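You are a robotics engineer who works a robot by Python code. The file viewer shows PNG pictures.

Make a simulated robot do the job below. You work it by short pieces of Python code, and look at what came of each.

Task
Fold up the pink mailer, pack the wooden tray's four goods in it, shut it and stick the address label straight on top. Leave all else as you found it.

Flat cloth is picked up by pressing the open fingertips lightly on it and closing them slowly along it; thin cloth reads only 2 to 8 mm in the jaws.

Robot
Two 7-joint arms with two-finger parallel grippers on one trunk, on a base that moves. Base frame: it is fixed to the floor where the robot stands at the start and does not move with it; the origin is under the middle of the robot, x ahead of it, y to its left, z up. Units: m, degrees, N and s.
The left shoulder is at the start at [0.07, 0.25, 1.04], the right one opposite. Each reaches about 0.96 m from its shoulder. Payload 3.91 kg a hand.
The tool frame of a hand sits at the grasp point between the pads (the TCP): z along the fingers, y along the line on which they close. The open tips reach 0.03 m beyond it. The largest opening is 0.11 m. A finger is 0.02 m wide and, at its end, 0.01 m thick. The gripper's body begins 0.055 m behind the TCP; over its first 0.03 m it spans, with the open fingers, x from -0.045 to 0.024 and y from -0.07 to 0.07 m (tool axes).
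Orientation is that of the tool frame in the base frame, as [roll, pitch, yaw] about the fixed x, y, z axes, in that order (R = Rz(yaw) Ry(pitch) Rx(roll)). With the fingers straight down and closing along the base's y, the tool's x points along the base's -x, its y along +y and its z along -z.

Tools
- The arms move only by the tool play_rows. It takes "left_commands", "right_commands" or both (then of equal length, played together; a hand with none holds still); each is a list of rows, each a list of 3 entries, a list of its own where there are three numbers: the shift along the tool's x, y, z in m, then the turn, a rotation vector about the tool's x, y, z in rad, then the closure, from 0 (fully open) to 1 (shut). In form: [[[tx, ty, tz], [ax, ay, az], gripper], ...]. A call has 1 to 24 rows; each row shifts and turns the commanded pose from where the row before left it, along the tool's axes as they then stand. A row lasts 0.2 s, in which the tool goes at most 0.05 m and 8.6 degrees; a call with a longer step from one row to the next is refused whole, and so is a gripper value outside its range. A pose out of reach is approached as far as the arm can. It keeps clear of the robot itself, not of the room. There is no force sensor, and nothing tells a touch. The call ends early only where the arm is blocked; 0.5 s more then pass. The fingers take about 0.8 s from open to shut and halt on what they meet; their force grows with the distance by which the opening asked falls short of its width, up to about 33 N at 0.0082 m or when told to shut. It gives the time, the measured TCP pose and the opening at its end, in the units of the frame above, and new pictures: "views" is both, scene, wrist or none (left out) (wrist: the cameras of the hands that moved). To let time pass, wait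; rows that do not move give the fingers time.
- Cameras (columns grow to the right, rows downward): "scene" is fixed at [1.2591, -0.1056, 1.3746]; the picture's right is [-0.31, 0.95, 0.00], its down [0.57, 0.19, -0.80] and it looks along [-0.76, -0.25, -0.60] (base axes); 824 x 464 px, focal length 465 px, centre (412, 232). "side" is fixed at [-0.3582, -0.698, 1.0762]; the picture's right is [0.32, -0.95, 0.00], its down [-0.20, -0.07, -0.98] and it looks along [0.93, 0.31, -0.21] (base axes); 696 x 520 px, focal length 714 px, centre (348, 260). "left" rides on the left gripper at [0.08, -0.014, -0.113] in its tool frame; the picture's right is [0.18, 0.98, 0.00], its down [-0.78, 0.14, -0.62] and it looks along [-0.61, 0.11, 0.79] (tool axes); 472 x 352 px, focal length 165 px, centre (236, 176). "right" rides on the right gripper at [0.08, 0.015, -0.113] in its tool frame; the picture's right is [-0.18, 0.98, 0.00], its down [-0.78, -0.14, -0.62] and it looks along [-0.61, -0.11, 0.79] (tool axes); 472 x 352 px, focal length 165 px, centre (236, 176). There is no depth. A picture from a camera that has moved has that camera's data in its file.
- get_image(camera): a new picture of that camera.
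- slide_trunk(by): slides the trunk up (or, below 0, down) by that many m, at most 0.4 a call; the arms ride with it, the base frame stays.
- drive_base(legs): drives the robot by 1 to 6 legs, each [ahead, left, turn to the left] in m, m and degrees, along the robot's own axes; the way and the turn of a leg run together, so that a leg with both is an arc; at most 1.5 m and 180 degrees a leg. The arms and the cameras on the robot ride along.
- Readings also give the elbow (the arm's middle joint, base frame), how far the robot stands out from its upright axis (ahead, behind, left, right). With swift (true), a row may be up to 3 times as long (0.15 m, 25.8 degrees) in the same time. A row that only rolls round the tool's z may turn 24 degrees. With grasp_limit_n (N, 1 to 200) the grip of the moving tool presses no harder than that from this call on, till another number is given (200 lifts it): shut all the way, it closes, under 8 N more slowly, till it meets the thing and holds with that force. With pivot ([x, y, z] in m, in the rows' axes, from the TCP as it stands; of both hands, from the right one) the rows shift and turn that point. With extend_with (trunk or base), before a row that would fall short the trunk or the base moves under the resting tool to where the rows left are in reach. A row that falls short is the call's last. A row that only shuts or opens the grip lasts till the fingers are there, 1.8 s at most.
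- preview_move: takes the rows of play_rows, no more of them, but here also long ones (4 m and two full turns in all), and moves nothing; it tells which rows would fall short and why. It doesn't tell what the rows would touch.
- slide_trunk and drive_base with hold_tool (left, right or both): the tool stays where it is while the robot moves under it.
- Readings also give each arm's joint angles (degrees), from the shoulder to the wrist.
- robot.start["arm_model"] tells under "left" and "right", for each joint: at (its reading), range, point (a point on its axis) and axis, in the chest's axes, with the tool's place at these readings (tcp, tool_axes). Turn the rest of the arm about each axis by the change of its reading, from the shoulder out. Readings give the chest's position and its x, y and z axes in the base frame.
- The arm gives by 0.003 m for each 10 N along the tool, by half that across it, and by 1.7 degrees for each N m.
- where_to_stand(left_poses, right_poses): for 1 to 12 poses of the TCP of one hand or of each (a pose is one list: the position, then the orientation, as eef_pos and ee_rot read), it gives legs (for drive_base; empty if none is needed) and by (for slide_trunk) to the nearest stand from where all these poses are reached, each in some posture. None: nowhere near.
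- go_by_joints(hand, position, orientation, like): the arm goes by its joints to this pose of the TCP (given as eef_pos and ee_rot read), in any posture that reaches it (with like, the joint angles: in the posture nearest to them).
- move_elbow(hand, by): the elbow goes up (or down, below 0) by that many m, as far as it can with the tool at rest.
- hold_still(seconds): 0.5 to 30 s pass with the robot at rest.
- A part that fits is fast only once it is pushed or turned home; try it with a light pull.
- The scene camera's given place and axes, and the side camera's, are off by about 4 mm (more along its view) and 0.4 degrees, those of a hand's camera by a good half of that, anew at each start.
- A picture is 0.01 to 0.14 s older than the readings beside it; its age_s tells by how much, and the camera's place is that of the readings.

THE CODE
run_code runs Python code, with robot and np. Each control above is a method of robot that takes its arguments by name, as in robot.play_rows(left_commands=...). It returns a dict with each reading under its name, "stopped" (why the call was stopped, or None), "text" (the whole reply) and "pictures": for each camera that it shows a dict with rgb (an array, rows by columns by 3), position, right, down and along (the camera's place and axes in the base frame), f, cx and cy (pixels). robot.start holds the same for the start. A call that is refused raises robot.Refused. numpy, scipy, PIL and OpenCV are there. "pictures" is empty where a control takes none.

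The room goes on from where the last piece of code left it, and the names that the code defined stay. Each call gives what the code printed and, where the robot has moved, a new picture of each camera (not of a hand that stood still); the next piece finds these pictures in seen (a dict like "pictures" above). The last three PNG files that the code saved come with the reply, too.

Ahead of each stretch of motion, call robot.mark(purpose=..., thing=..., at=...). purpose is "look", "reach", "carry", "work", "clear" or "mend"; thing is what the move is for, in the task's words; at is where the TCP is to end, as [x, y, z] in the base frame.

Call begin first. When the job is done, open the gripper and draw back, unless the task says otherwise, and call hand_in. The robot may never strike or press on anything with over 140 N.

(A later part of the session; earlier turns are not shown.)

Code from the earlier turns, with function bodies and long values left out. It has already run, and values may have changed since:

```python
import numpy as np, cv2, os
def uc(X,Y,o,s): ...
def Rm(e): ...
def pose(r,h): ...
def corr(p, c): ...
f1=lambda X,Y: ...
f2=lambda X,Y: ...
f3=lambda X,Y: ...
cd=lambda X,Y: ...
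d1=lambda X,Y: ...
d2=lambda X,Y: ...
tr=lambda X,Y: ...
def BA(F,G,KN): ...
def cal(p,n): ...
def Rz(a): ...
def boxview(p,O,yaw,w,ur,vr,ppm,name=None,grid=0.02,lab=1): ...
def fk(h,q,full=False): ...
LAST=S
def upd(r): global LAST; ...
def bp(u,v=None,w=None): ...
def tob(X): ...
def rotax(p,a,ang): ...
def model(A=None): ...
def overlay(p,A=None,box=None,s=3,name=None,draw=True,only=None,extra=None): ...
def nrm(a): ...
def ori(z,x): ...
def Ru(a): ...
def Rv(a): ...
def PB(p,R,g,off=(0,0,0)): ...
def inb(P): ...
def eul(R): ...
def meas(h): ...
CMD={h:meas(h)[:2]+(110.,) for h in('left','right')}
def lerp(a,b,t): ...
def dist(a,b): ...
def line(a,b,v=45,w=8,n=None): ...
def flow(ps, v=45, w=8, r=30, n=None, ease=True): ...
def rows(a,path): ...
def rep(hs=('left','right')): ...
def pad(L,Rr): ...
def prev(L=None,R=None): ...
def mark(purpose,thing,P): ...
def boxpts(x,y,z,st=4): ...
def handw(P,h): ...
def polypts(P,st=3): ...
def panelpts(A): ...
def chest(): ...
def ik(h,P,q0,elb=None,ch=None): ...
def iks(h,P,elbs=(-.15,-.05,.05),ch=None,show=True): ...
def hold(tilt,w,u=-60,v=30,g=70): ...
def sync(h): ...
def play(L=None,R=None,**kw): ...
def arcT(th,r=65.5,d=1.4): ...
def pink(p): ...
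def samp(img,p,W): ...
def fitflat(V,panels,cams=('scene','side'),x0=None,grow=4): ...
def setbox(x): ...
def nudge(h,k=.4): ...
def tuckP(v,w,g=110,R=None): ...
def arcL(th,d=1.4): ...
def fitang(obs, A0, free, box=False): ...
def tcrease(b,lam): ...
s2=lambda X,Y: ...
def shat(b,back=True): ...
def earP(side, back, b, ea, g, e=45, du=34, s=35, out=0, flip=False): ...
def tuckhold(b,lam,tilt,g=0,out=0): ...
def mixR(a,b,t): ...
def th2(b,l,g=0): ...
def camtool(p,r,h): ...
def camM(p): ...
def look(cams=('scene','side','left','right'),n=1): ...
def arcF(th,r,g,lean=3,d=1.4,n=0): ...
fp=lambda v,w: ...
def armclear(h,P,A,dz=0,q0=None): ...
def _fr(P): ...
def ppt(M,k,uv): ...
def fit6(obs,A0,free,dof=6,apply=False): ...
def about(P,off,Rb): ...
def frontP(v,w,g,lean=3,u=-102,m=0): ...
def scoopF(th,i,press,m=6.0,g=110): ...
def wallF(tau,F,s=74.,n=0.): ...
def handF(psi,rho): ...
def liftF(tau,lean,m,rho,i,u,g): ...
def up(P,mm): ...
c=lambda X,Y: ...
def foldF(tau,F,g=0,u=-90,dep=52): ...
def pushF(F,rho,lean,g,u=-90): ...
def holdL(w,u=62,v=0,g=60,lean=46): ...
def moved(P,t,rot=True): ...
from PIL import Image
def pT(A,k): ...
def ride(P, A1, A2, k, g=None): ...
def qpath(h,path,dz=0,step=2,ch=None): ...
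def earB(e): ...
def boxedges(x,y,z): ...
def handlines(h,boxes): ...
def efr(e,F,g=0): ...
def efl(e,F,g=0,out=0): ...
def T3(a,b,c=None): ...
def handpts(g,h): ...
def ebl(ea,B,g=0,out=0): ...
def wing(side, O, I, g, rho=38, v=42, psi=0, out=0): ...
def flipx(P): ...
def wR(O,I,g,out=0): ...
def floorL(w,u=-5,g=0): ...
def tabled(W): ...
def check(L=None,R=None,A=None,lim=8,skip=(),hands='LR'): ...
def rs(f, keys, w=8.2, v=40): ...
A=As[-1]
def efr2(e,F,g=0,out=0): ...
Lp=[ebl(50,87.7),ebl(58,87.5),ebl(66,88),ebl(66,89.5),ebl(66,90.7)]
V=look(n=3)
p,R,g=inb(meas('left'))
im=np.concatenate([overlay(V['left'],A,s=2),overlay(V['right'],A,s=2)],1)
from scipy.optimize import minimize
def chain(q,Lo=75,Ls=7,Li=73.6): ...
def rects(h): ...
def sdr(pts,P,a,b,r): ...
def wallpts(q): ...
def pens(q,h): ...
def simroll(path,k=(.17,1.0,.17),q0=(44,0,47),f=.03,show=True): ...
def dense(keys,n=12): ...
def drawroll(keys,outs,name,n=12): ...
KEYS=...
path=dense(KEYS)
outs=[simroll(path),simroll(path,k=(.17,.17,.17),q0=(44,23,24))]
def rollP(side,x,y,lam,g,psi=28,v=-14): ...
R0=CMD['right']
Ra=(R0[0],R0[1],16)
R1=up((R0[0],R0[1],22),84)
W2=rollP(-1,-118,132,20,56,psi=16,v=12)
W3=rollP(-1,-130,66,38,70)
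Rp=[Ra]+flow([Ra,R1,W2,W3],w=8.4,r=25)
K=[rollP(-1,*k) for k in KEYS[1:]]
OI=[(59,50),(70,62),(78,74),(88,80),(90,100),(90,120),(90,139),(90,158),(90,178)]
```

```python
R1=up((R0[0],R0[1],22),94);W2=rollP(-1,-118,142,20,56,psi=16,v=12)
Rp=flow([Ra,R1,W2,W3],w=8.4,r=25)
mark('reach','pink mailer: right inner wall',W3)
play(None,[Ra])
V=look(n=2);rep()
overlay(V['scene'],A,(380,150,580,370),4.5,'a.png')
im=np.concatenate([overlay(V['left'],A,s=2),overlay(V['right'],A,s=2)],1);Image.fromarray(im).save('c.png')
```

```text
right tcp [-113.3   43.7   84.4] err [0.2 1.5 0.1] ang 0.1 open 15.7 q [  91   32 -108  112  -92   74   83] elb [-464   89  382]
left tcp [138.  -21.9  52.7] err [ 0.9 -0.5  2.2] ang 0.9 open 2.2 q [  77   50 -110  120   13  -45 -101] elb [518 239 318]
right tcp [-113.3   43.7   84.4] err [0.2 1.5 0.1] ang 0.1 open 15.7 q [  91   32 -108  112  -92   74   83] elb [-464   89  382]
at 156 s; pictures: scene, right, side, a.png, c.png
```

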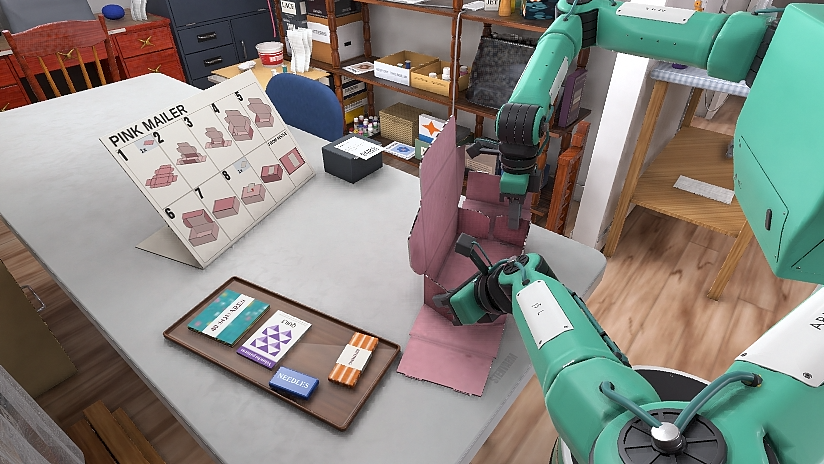

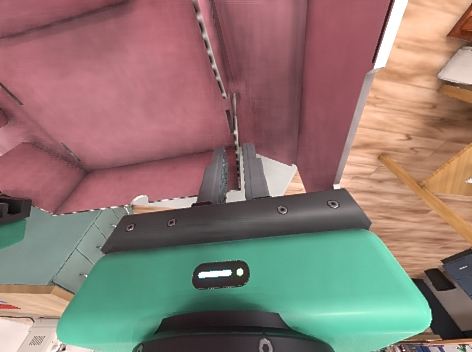

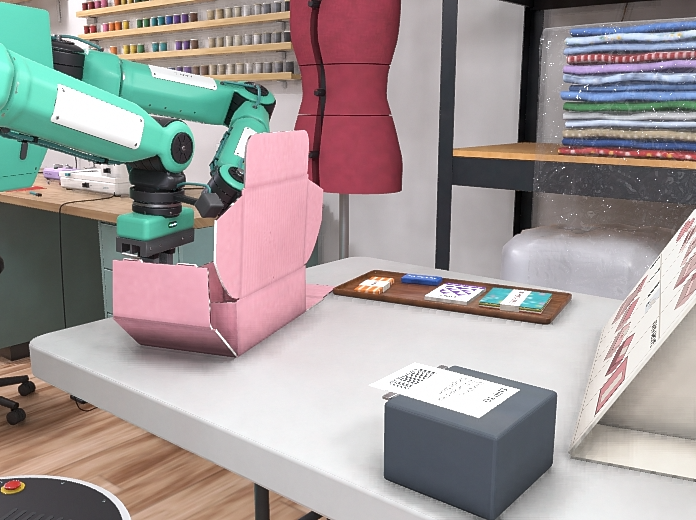

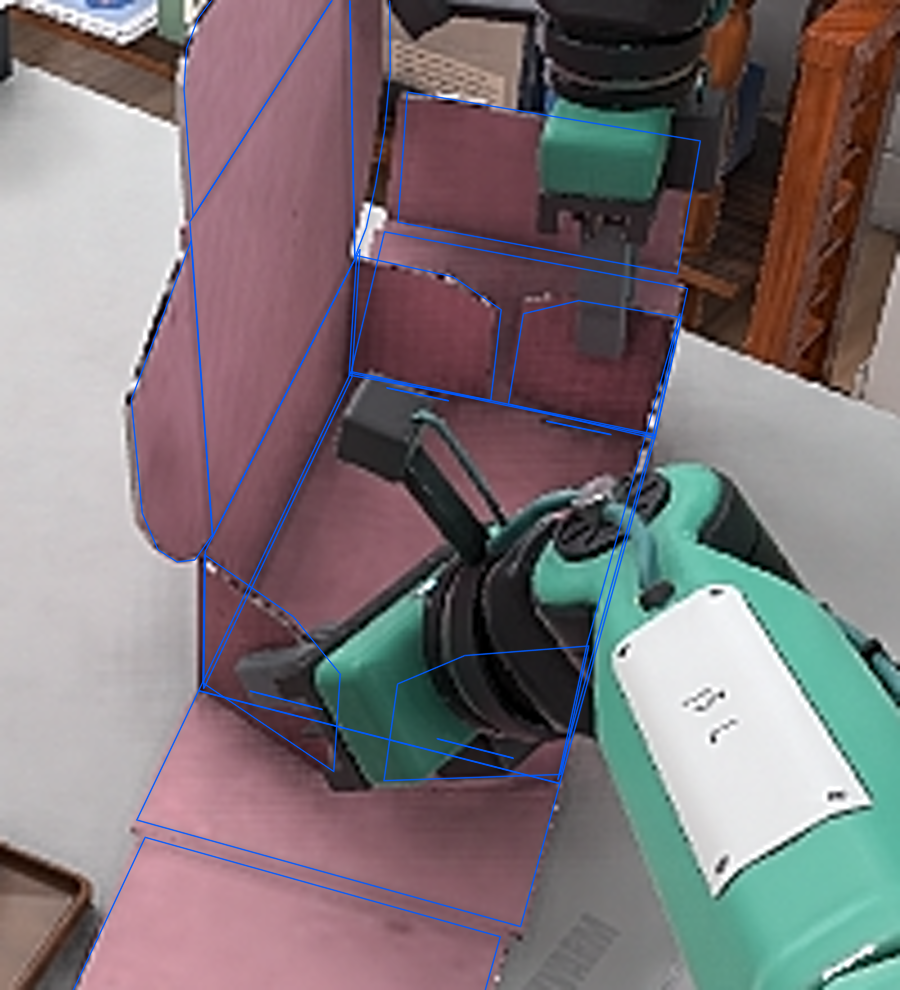

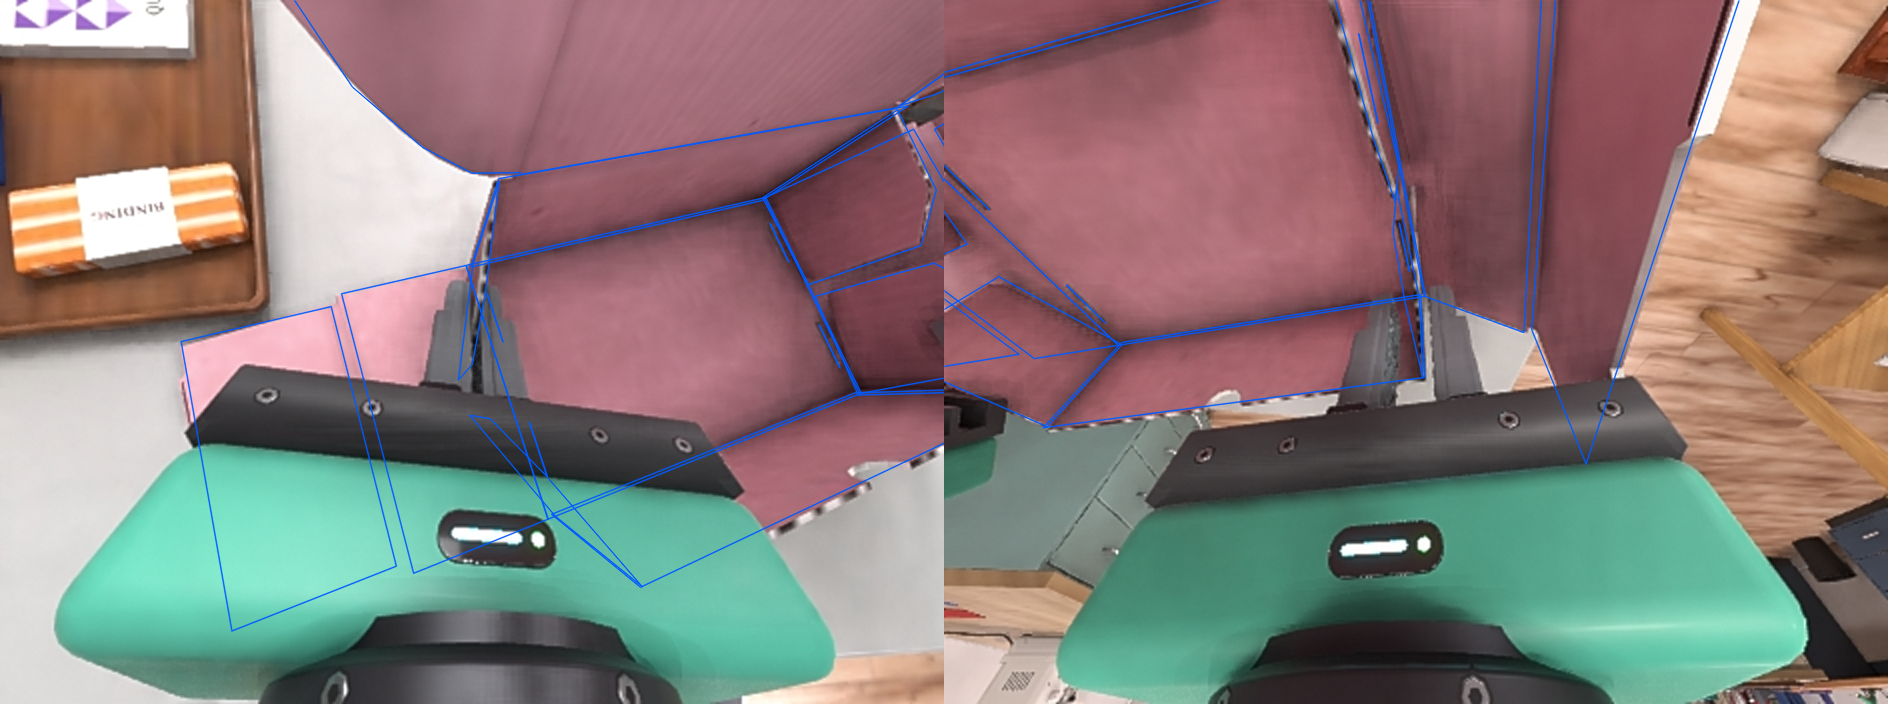

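```python
rp=lambda *k: rollP(-1,*k)
K1,ks=rs(rp,[(-130,66,38,70)]+KEYS[1:5],v=22)
ok=play(None,Rp)
if ok:
    mark('work','pink mailer: right inner wall',K1[-1])
    play(None,K1)
V=look(n=2);rep();A.update(OR=88,IR=80,EFR=89,EBR=90)
overlay(V['side'],A,(40,120,440,440),2.7,'b.png');overlay(V['scene'],A,(380,150,580,370),4.5,'a.png')
im=np.concatenate([overlay(V['left'],A,s=2),overlay(V['right'],A,s=2)],1);Image.fromarray(im).save('c.png')
```

```text
right tcp [-240.1   -8.9  111.8] err [-2.  -0.1  0.9] ang 0.2 open 69.4 q [  80   69 -103  125 -124   30   84] elb [-645  269  352]
right tcp [-111.4   -8.4   99.1] err [-1.1  0.4  1.1] ang 0.3 open 67.9 q [  74   50  -97  123 -140   45  104] elb [-565  168  304]
left tcp [137.5 -22.   53.8] err [ 0.4 -0.6  3.3] ang 1.0 open 2.2 q [  78   50 -110  120   14  -45 -101] elb [519 239 315]
right tcp [-111.4   -8.4   99.1] err [-1.1  0.4  1.1] ang 0.3 open 67.9 q [  74   50  -97  123 -140   45  104] elb [-565  168  304]
at 161 s; pictures: scene, right, side, b.png, a.png, c.png
```

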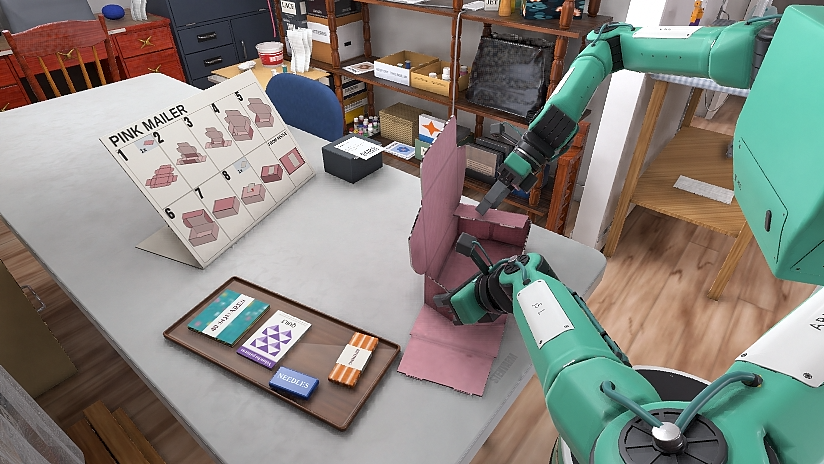

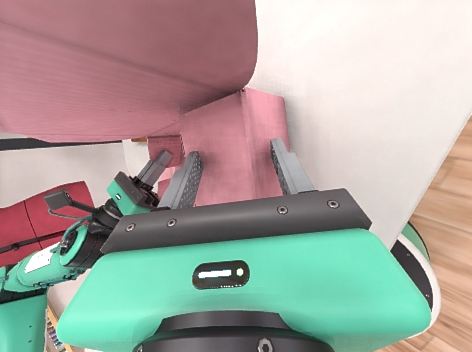

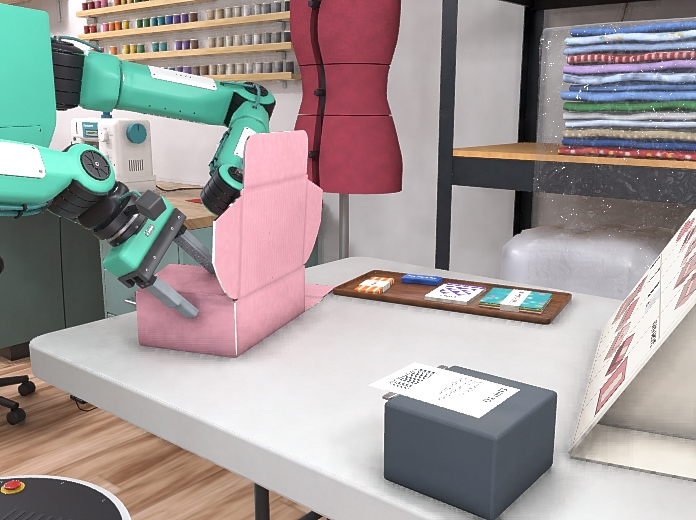

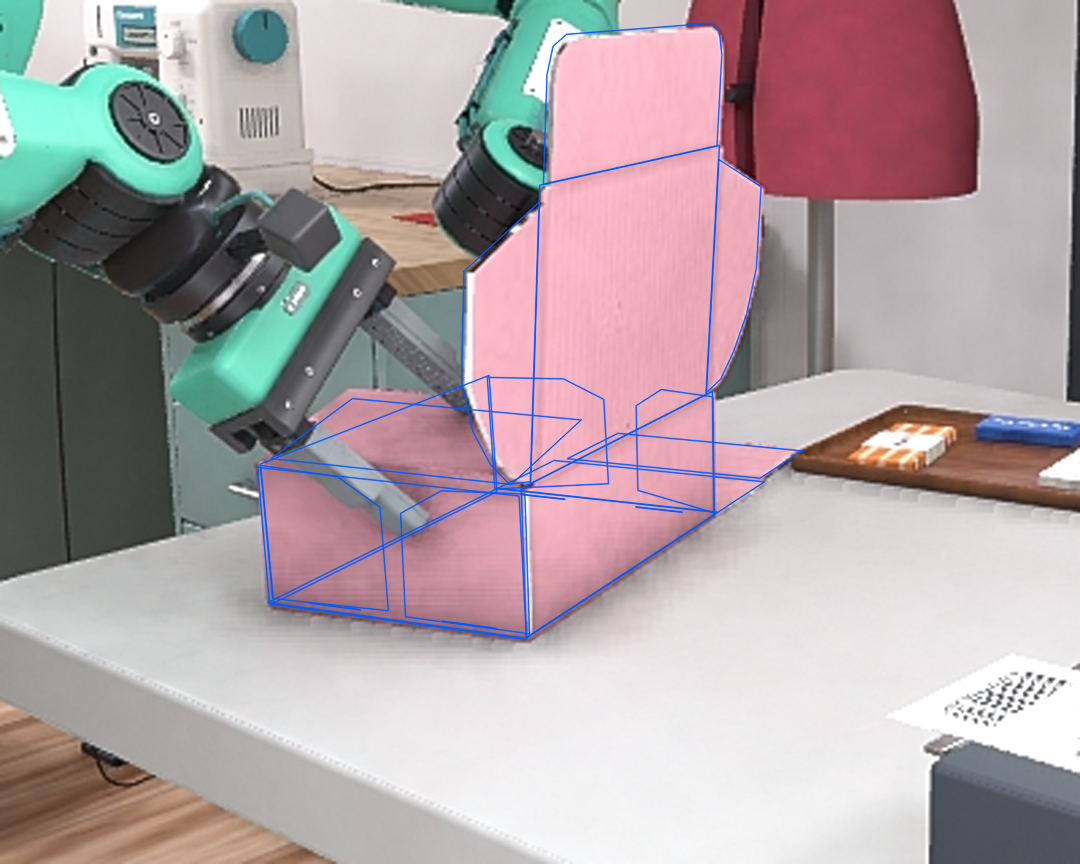

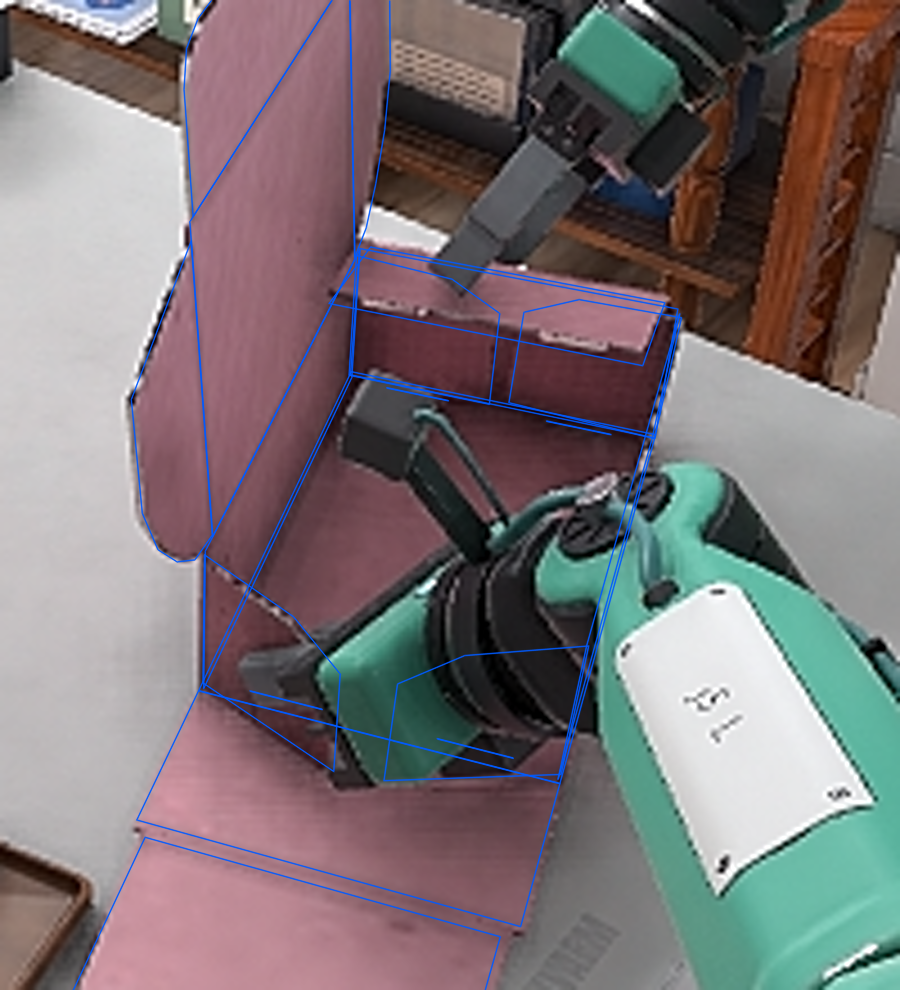

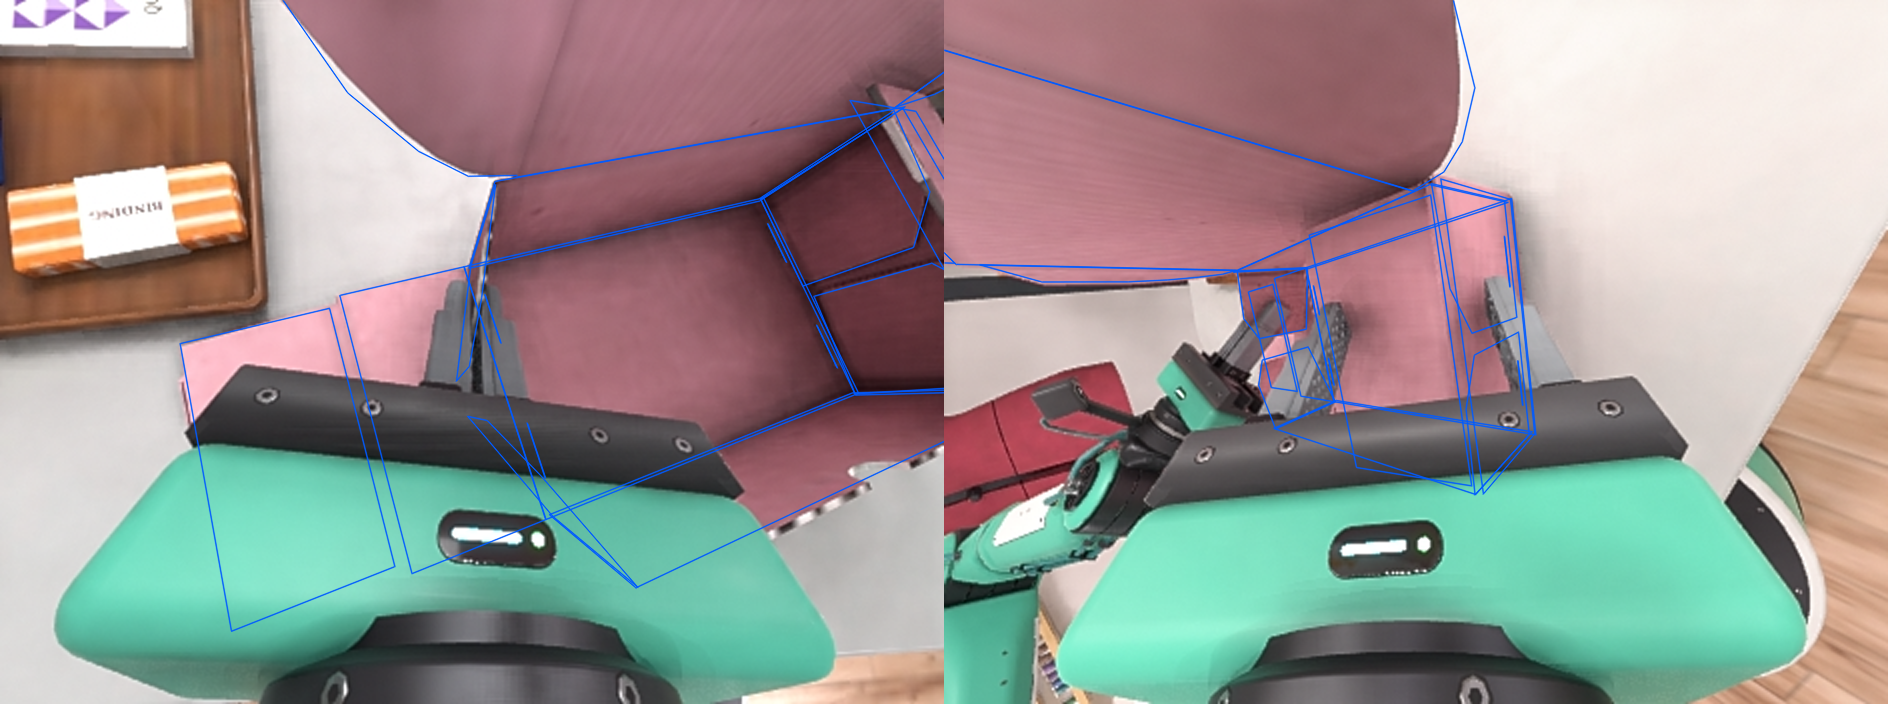

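```python
K2=[rp(*k) for k in[(-2.5,53,29,63),(-2,52,22,58.5),(-2,50,15,55),(-2,48,8,51.5),(-2,44,2,46),(-2,39,0,40),(-2,34,0,33),(-2,30,0,26)]]
mark('work','pink mailer: right inner wall',K2[-1])
play(None,K2)
V=look(n=2);rep();A.update(OR=89.5,IR=160)
overlay(V['side'],A,(40,120,440,440),2.7,'b.png');overlay(V['scene'],A,(420,160,560,300),7,'a.png')
im=np.concatenate([overlay(V['left'],A,s=2),overlay(V['right'],A,s=2)],1);Image.fromarray(im).save('c.png')
```

```text
right tcp [-103.7   -7.    61.6] err [1.8 1.7 1.6] ang 0.4 open 27.5 q [  82   32 -106  117 -135   78   99] elb [-462   92  334]
left tcp [137.6 -21.5  53.8] err [ 0.5 -0.1  3.3] ang 1.0 open 2.2 q [  77   49 -110  119   12  -45 -100] elb [515 240 319]
right tcp [-103.7   -7.    61.6] err [1.8 1.7 1.6] ang 0.4 open 27.5 q [  82   32 -106  117 -135   78   99] elb [-462   92  334]
at 163 s; pictures: scene, right, side, b.png, a.png, c.png
```

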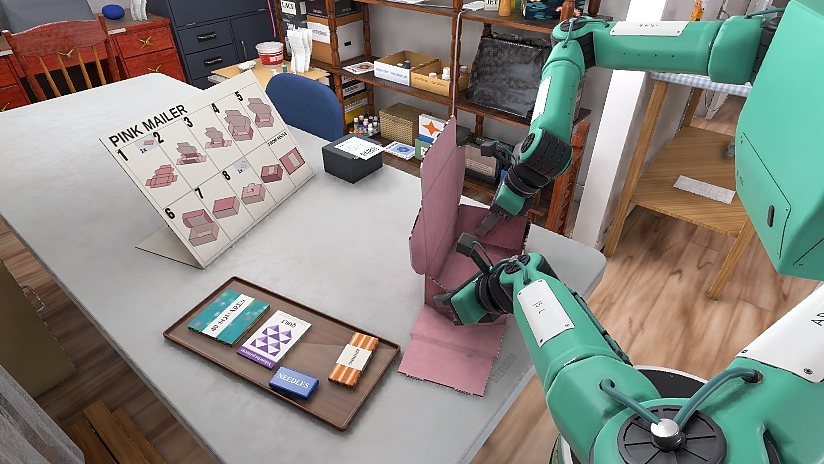

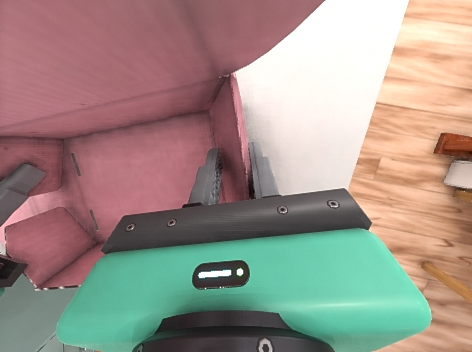

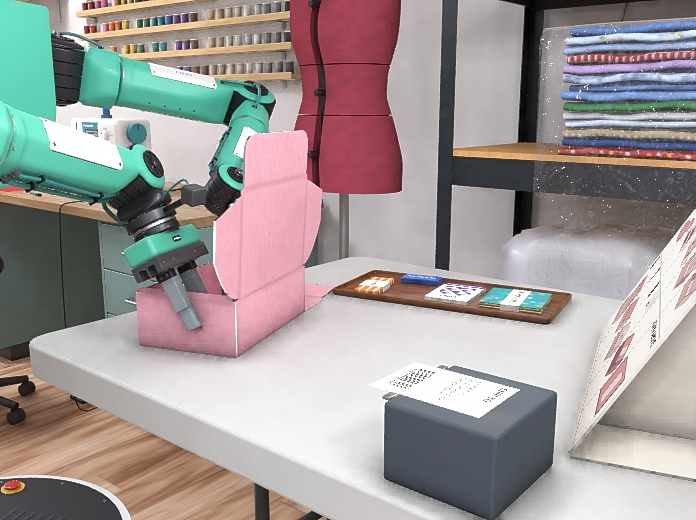

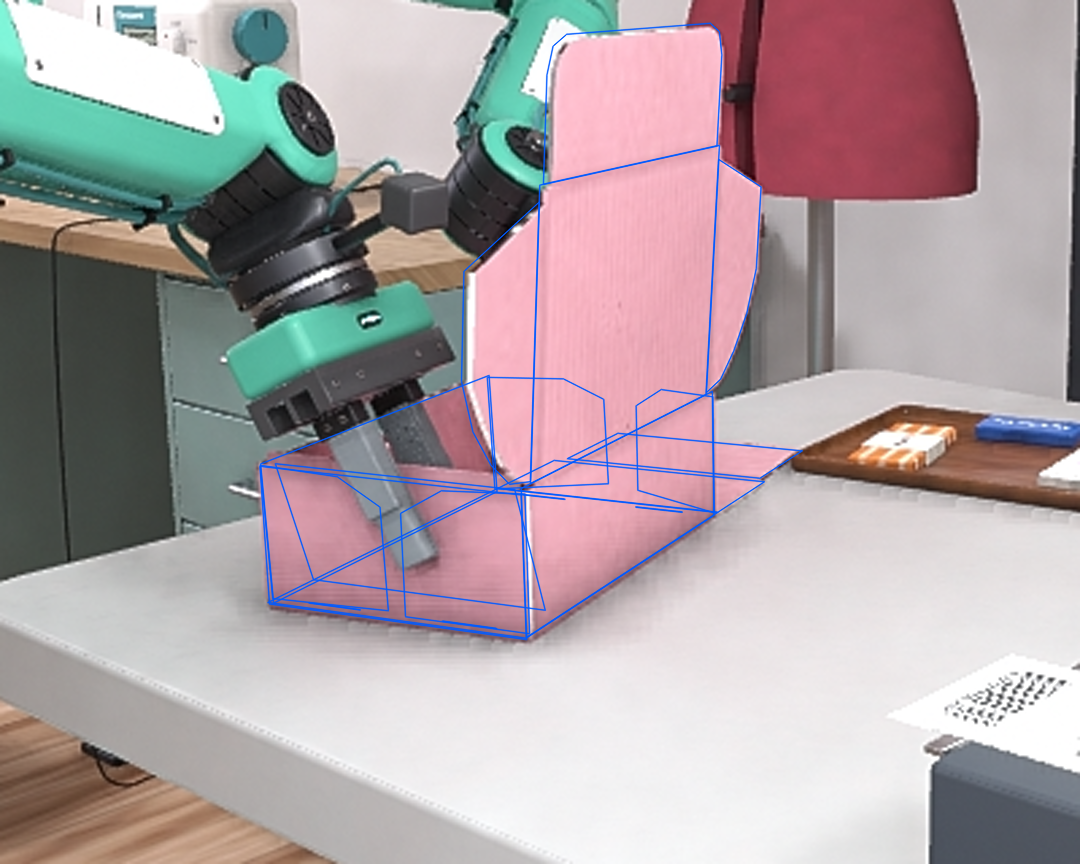

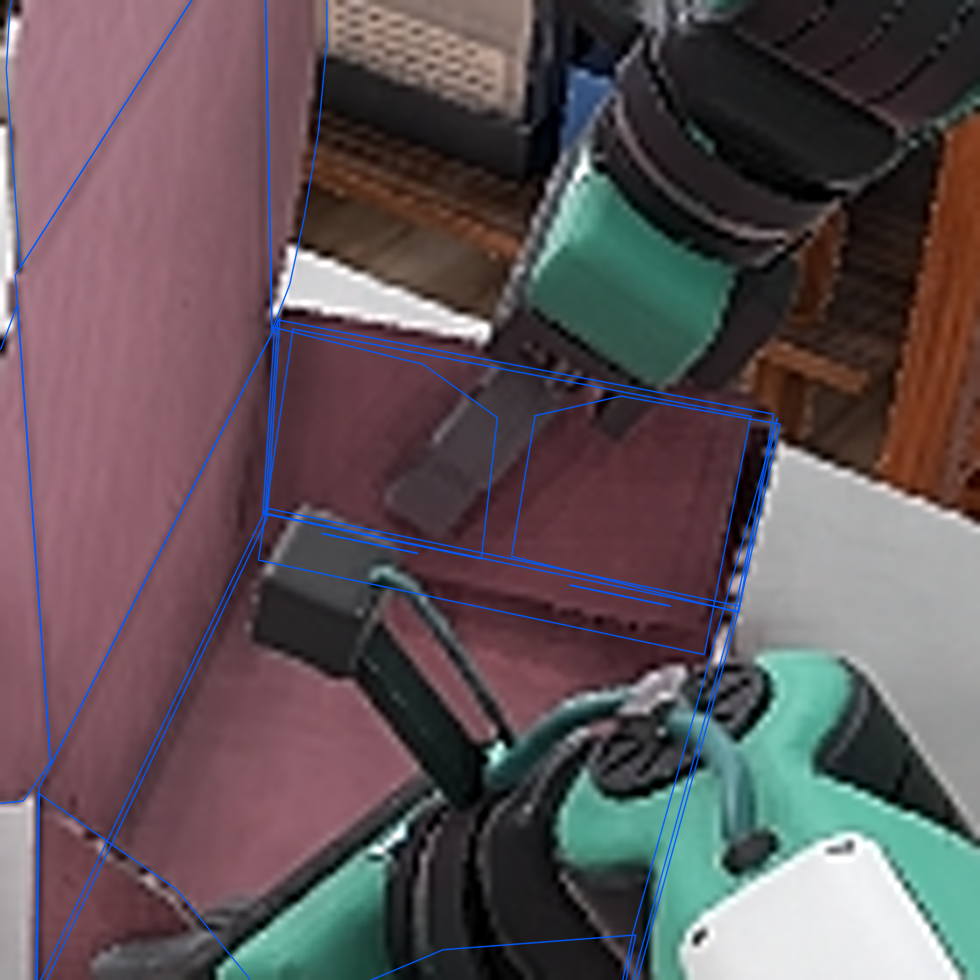

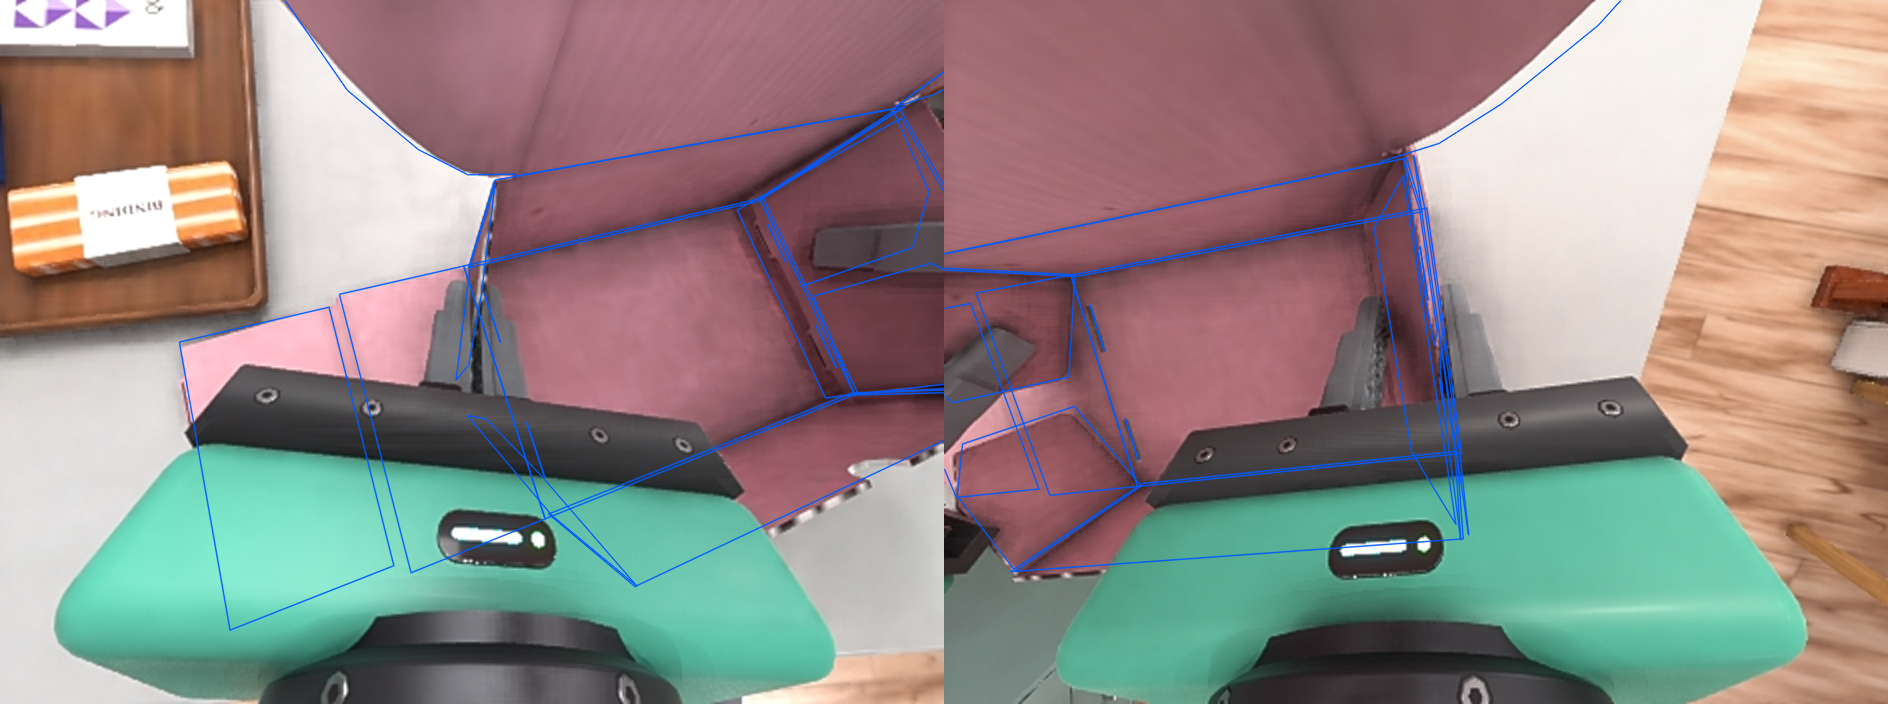

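```python
K3=[rp(*k) for k in[(-1.8,28,0,19),(-1.6,26,0,12),(-1.4,25,0,6),(-1.4,25,0,6)]]
mark('work','pink mailer: right inner wall',K3[-1])
play(None,K3);print(LAST['text'])
V=look(n=4);rep();A.update(OR=90,IR=180)
def enh(p,box,s,gain=2.0):
    x0,y0,x1,y1=box;c=cv2.resize(p['rgb'][y0:y1,x0:x1],None,fx=s,fy=s,interpolation=cv2.INTER_CUBIC).astype(float)
    return np.clip(c*gain,0,255).astype(np.uint8)
Image.fromarray(enh(V['scene'],(445,190,540,265),11)).save('a.png')
overlay(V['side'],A,(120,240,270,370),7,'b.png')
Image.fromarray(np.concatenate([enh(V['left'],(352,30,472,220),5),enh(V['right'],(160,40,280,230),5,1.6)],1)).save('c.png')
```

```text
right tcp [-110.9   -8.1   58.7] err [2.1 0.7 3.7] ang 0.6 open 10.5 q [  81   33 -107  117 -136   77   98] elb [-470   97  329]
time: 163.8
left_eef_pos: [0.6954, -0.2287, 0.8062]
left_ee_rot: [179.5, -49.9, -115.6]
left_opening: 0.0022
left_joint angles: [76.6, 49.3, -110.0, 119.1, 12.5, -44.6, -100.2]
left_elbow: [1.0814, 0.0195, 1.0719]
right_eef_pos: [0.4471, -0.2067, 0.8112]
right_ee_rot: [-179.5, -28.1, -91.8]
right_opening: 0.0105
right_joint angles: [81.3, 33.0, -106.6, 117.2, -135.9, 76.7, 98.5]
right_elbow: [0.0923, -0.0898, 1.0811]
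right joints allow a turn about the tool's z of: [110.0, -300.0]
trunk travel left (down, up): [-0.575, 0.365]
robot x, y, heading: [0.5266, 0.335, -87.8]
stands out: [0.599, 0.29, 0.619, 0.528]
chest position: [0.5298, 0.3327, 1.1406]
chest axes: [[0.0343, -0.9994, -0.0024], [0.9994, 0.0343, -0.0005], [0.0005, -0.0024, 1.0]]
left tcp [138.  -21.6  53.7] err [ 0.9 -0.2  3.2] ang 1.0 open 2.2 q [  77   49 -110  119   12  -45 -100] elb [515 240 319]
right tcp [-110.9   -8.1   58.7] err [2.1 0.7 3.7] ang 0.6 open 10.5 q [  81   33 -107  117 -136   77   98] elb [-470   97  329]
at 164 s; pictures: scene, right, side, a.png, b.png, c.png
```

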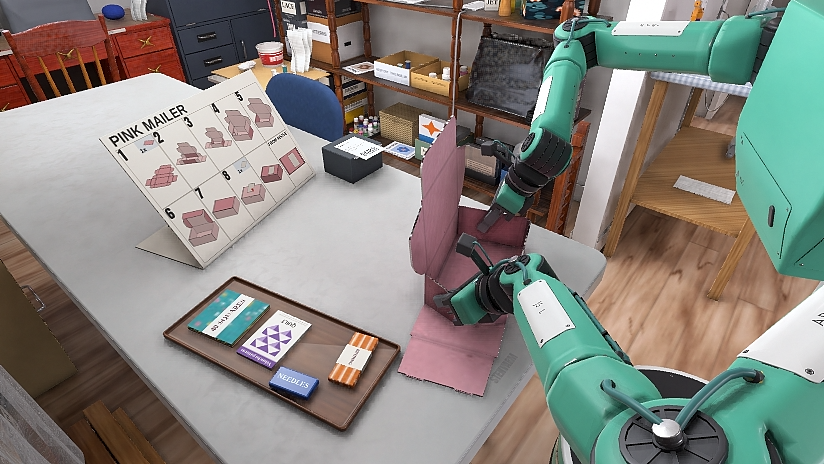

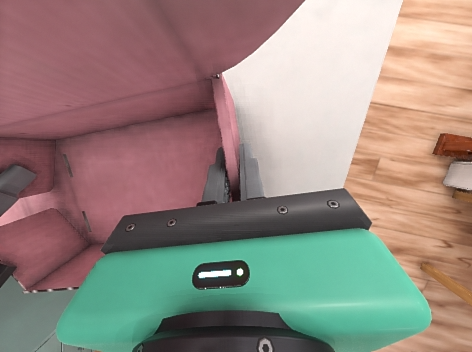

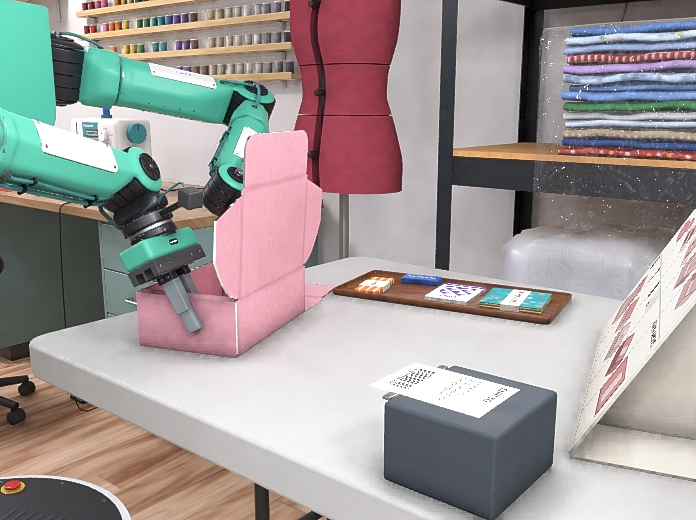

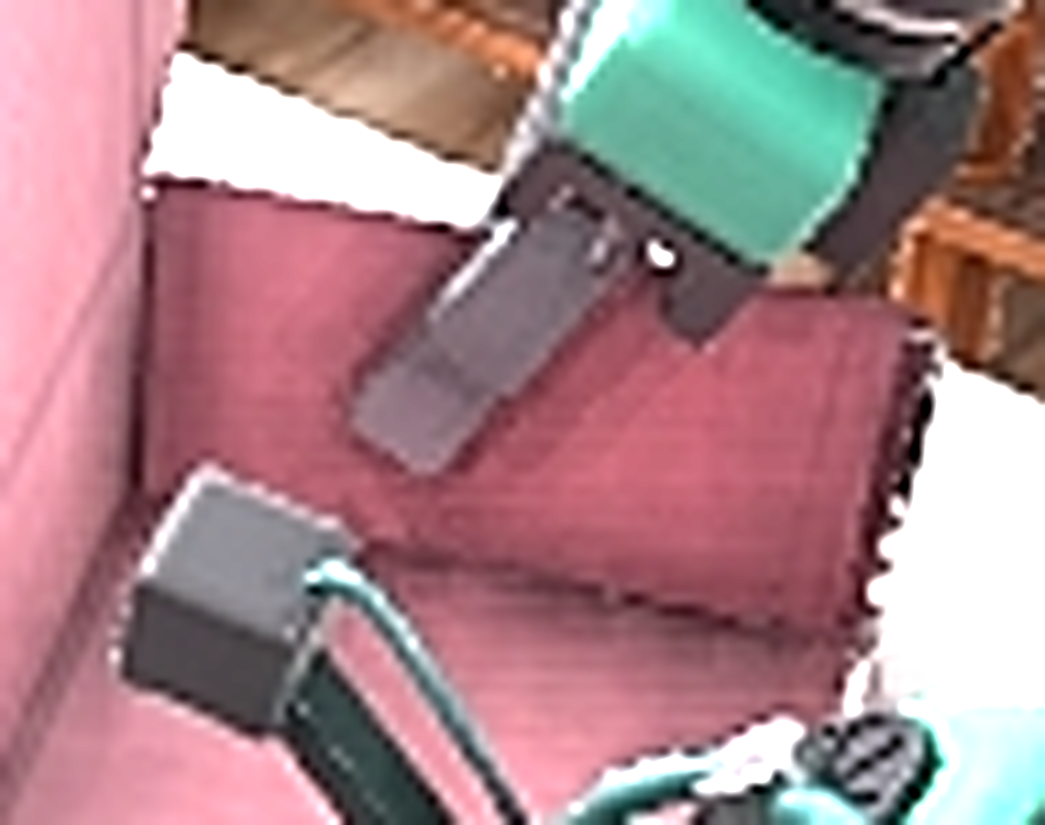

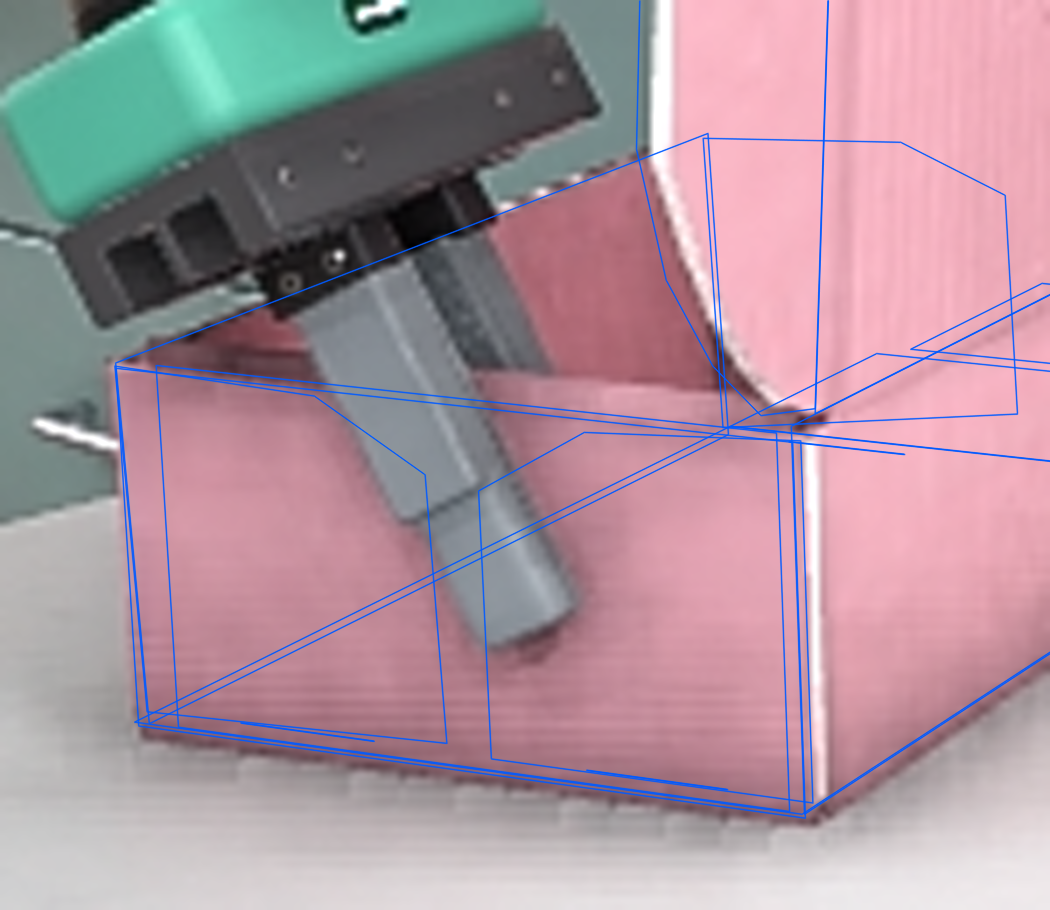

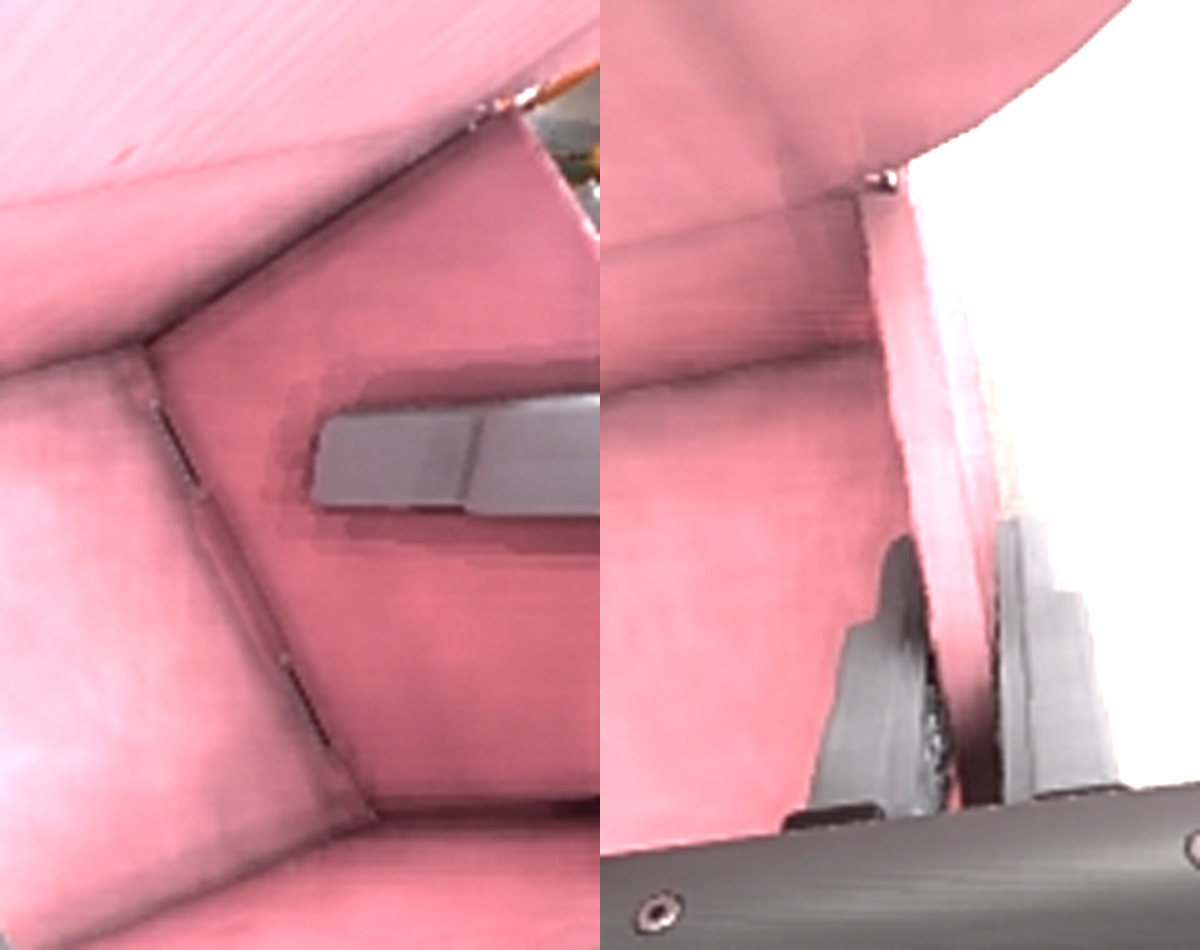

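```python
def boxcorner(h):
    p,R,g=inb(meas(h));return np.round(p+R@[-45,0,-59],1)
mark('work','pink mailer: right inner wall tabs',rp(-.4,12,0,6))
play(None,[rp(-.4,y,0,6) for y in(20,16,12)]);print(boxcorner('right'))
def shots():
    global V
    V=look(n=4)
    Image.fromarray(enh(V['scene'],(445,190,540,265),11)).save('a.png')
    overlay(V['side'],A,(120,240,270,370),7,'b.png',only=('OR','base'))
    Image.fromarray(np.concatenate([enh(V['left'],(352,30,472,220),5),enh(V['right'],(160,40,280,230),5,1.6)],1)).save('c.png')
shots()
```

```text
right tcp [-113.    -7.1   48. ] err [-0.9  1.6  6. ] ang 0.7 open 9.2 q [  80   33 -107  116 -138   77   99] elb [-468   97  324]
[-113.4   60.6   78.3]
at 165 s; pictures: scene, right, side, a.png, b.png, c.png
```

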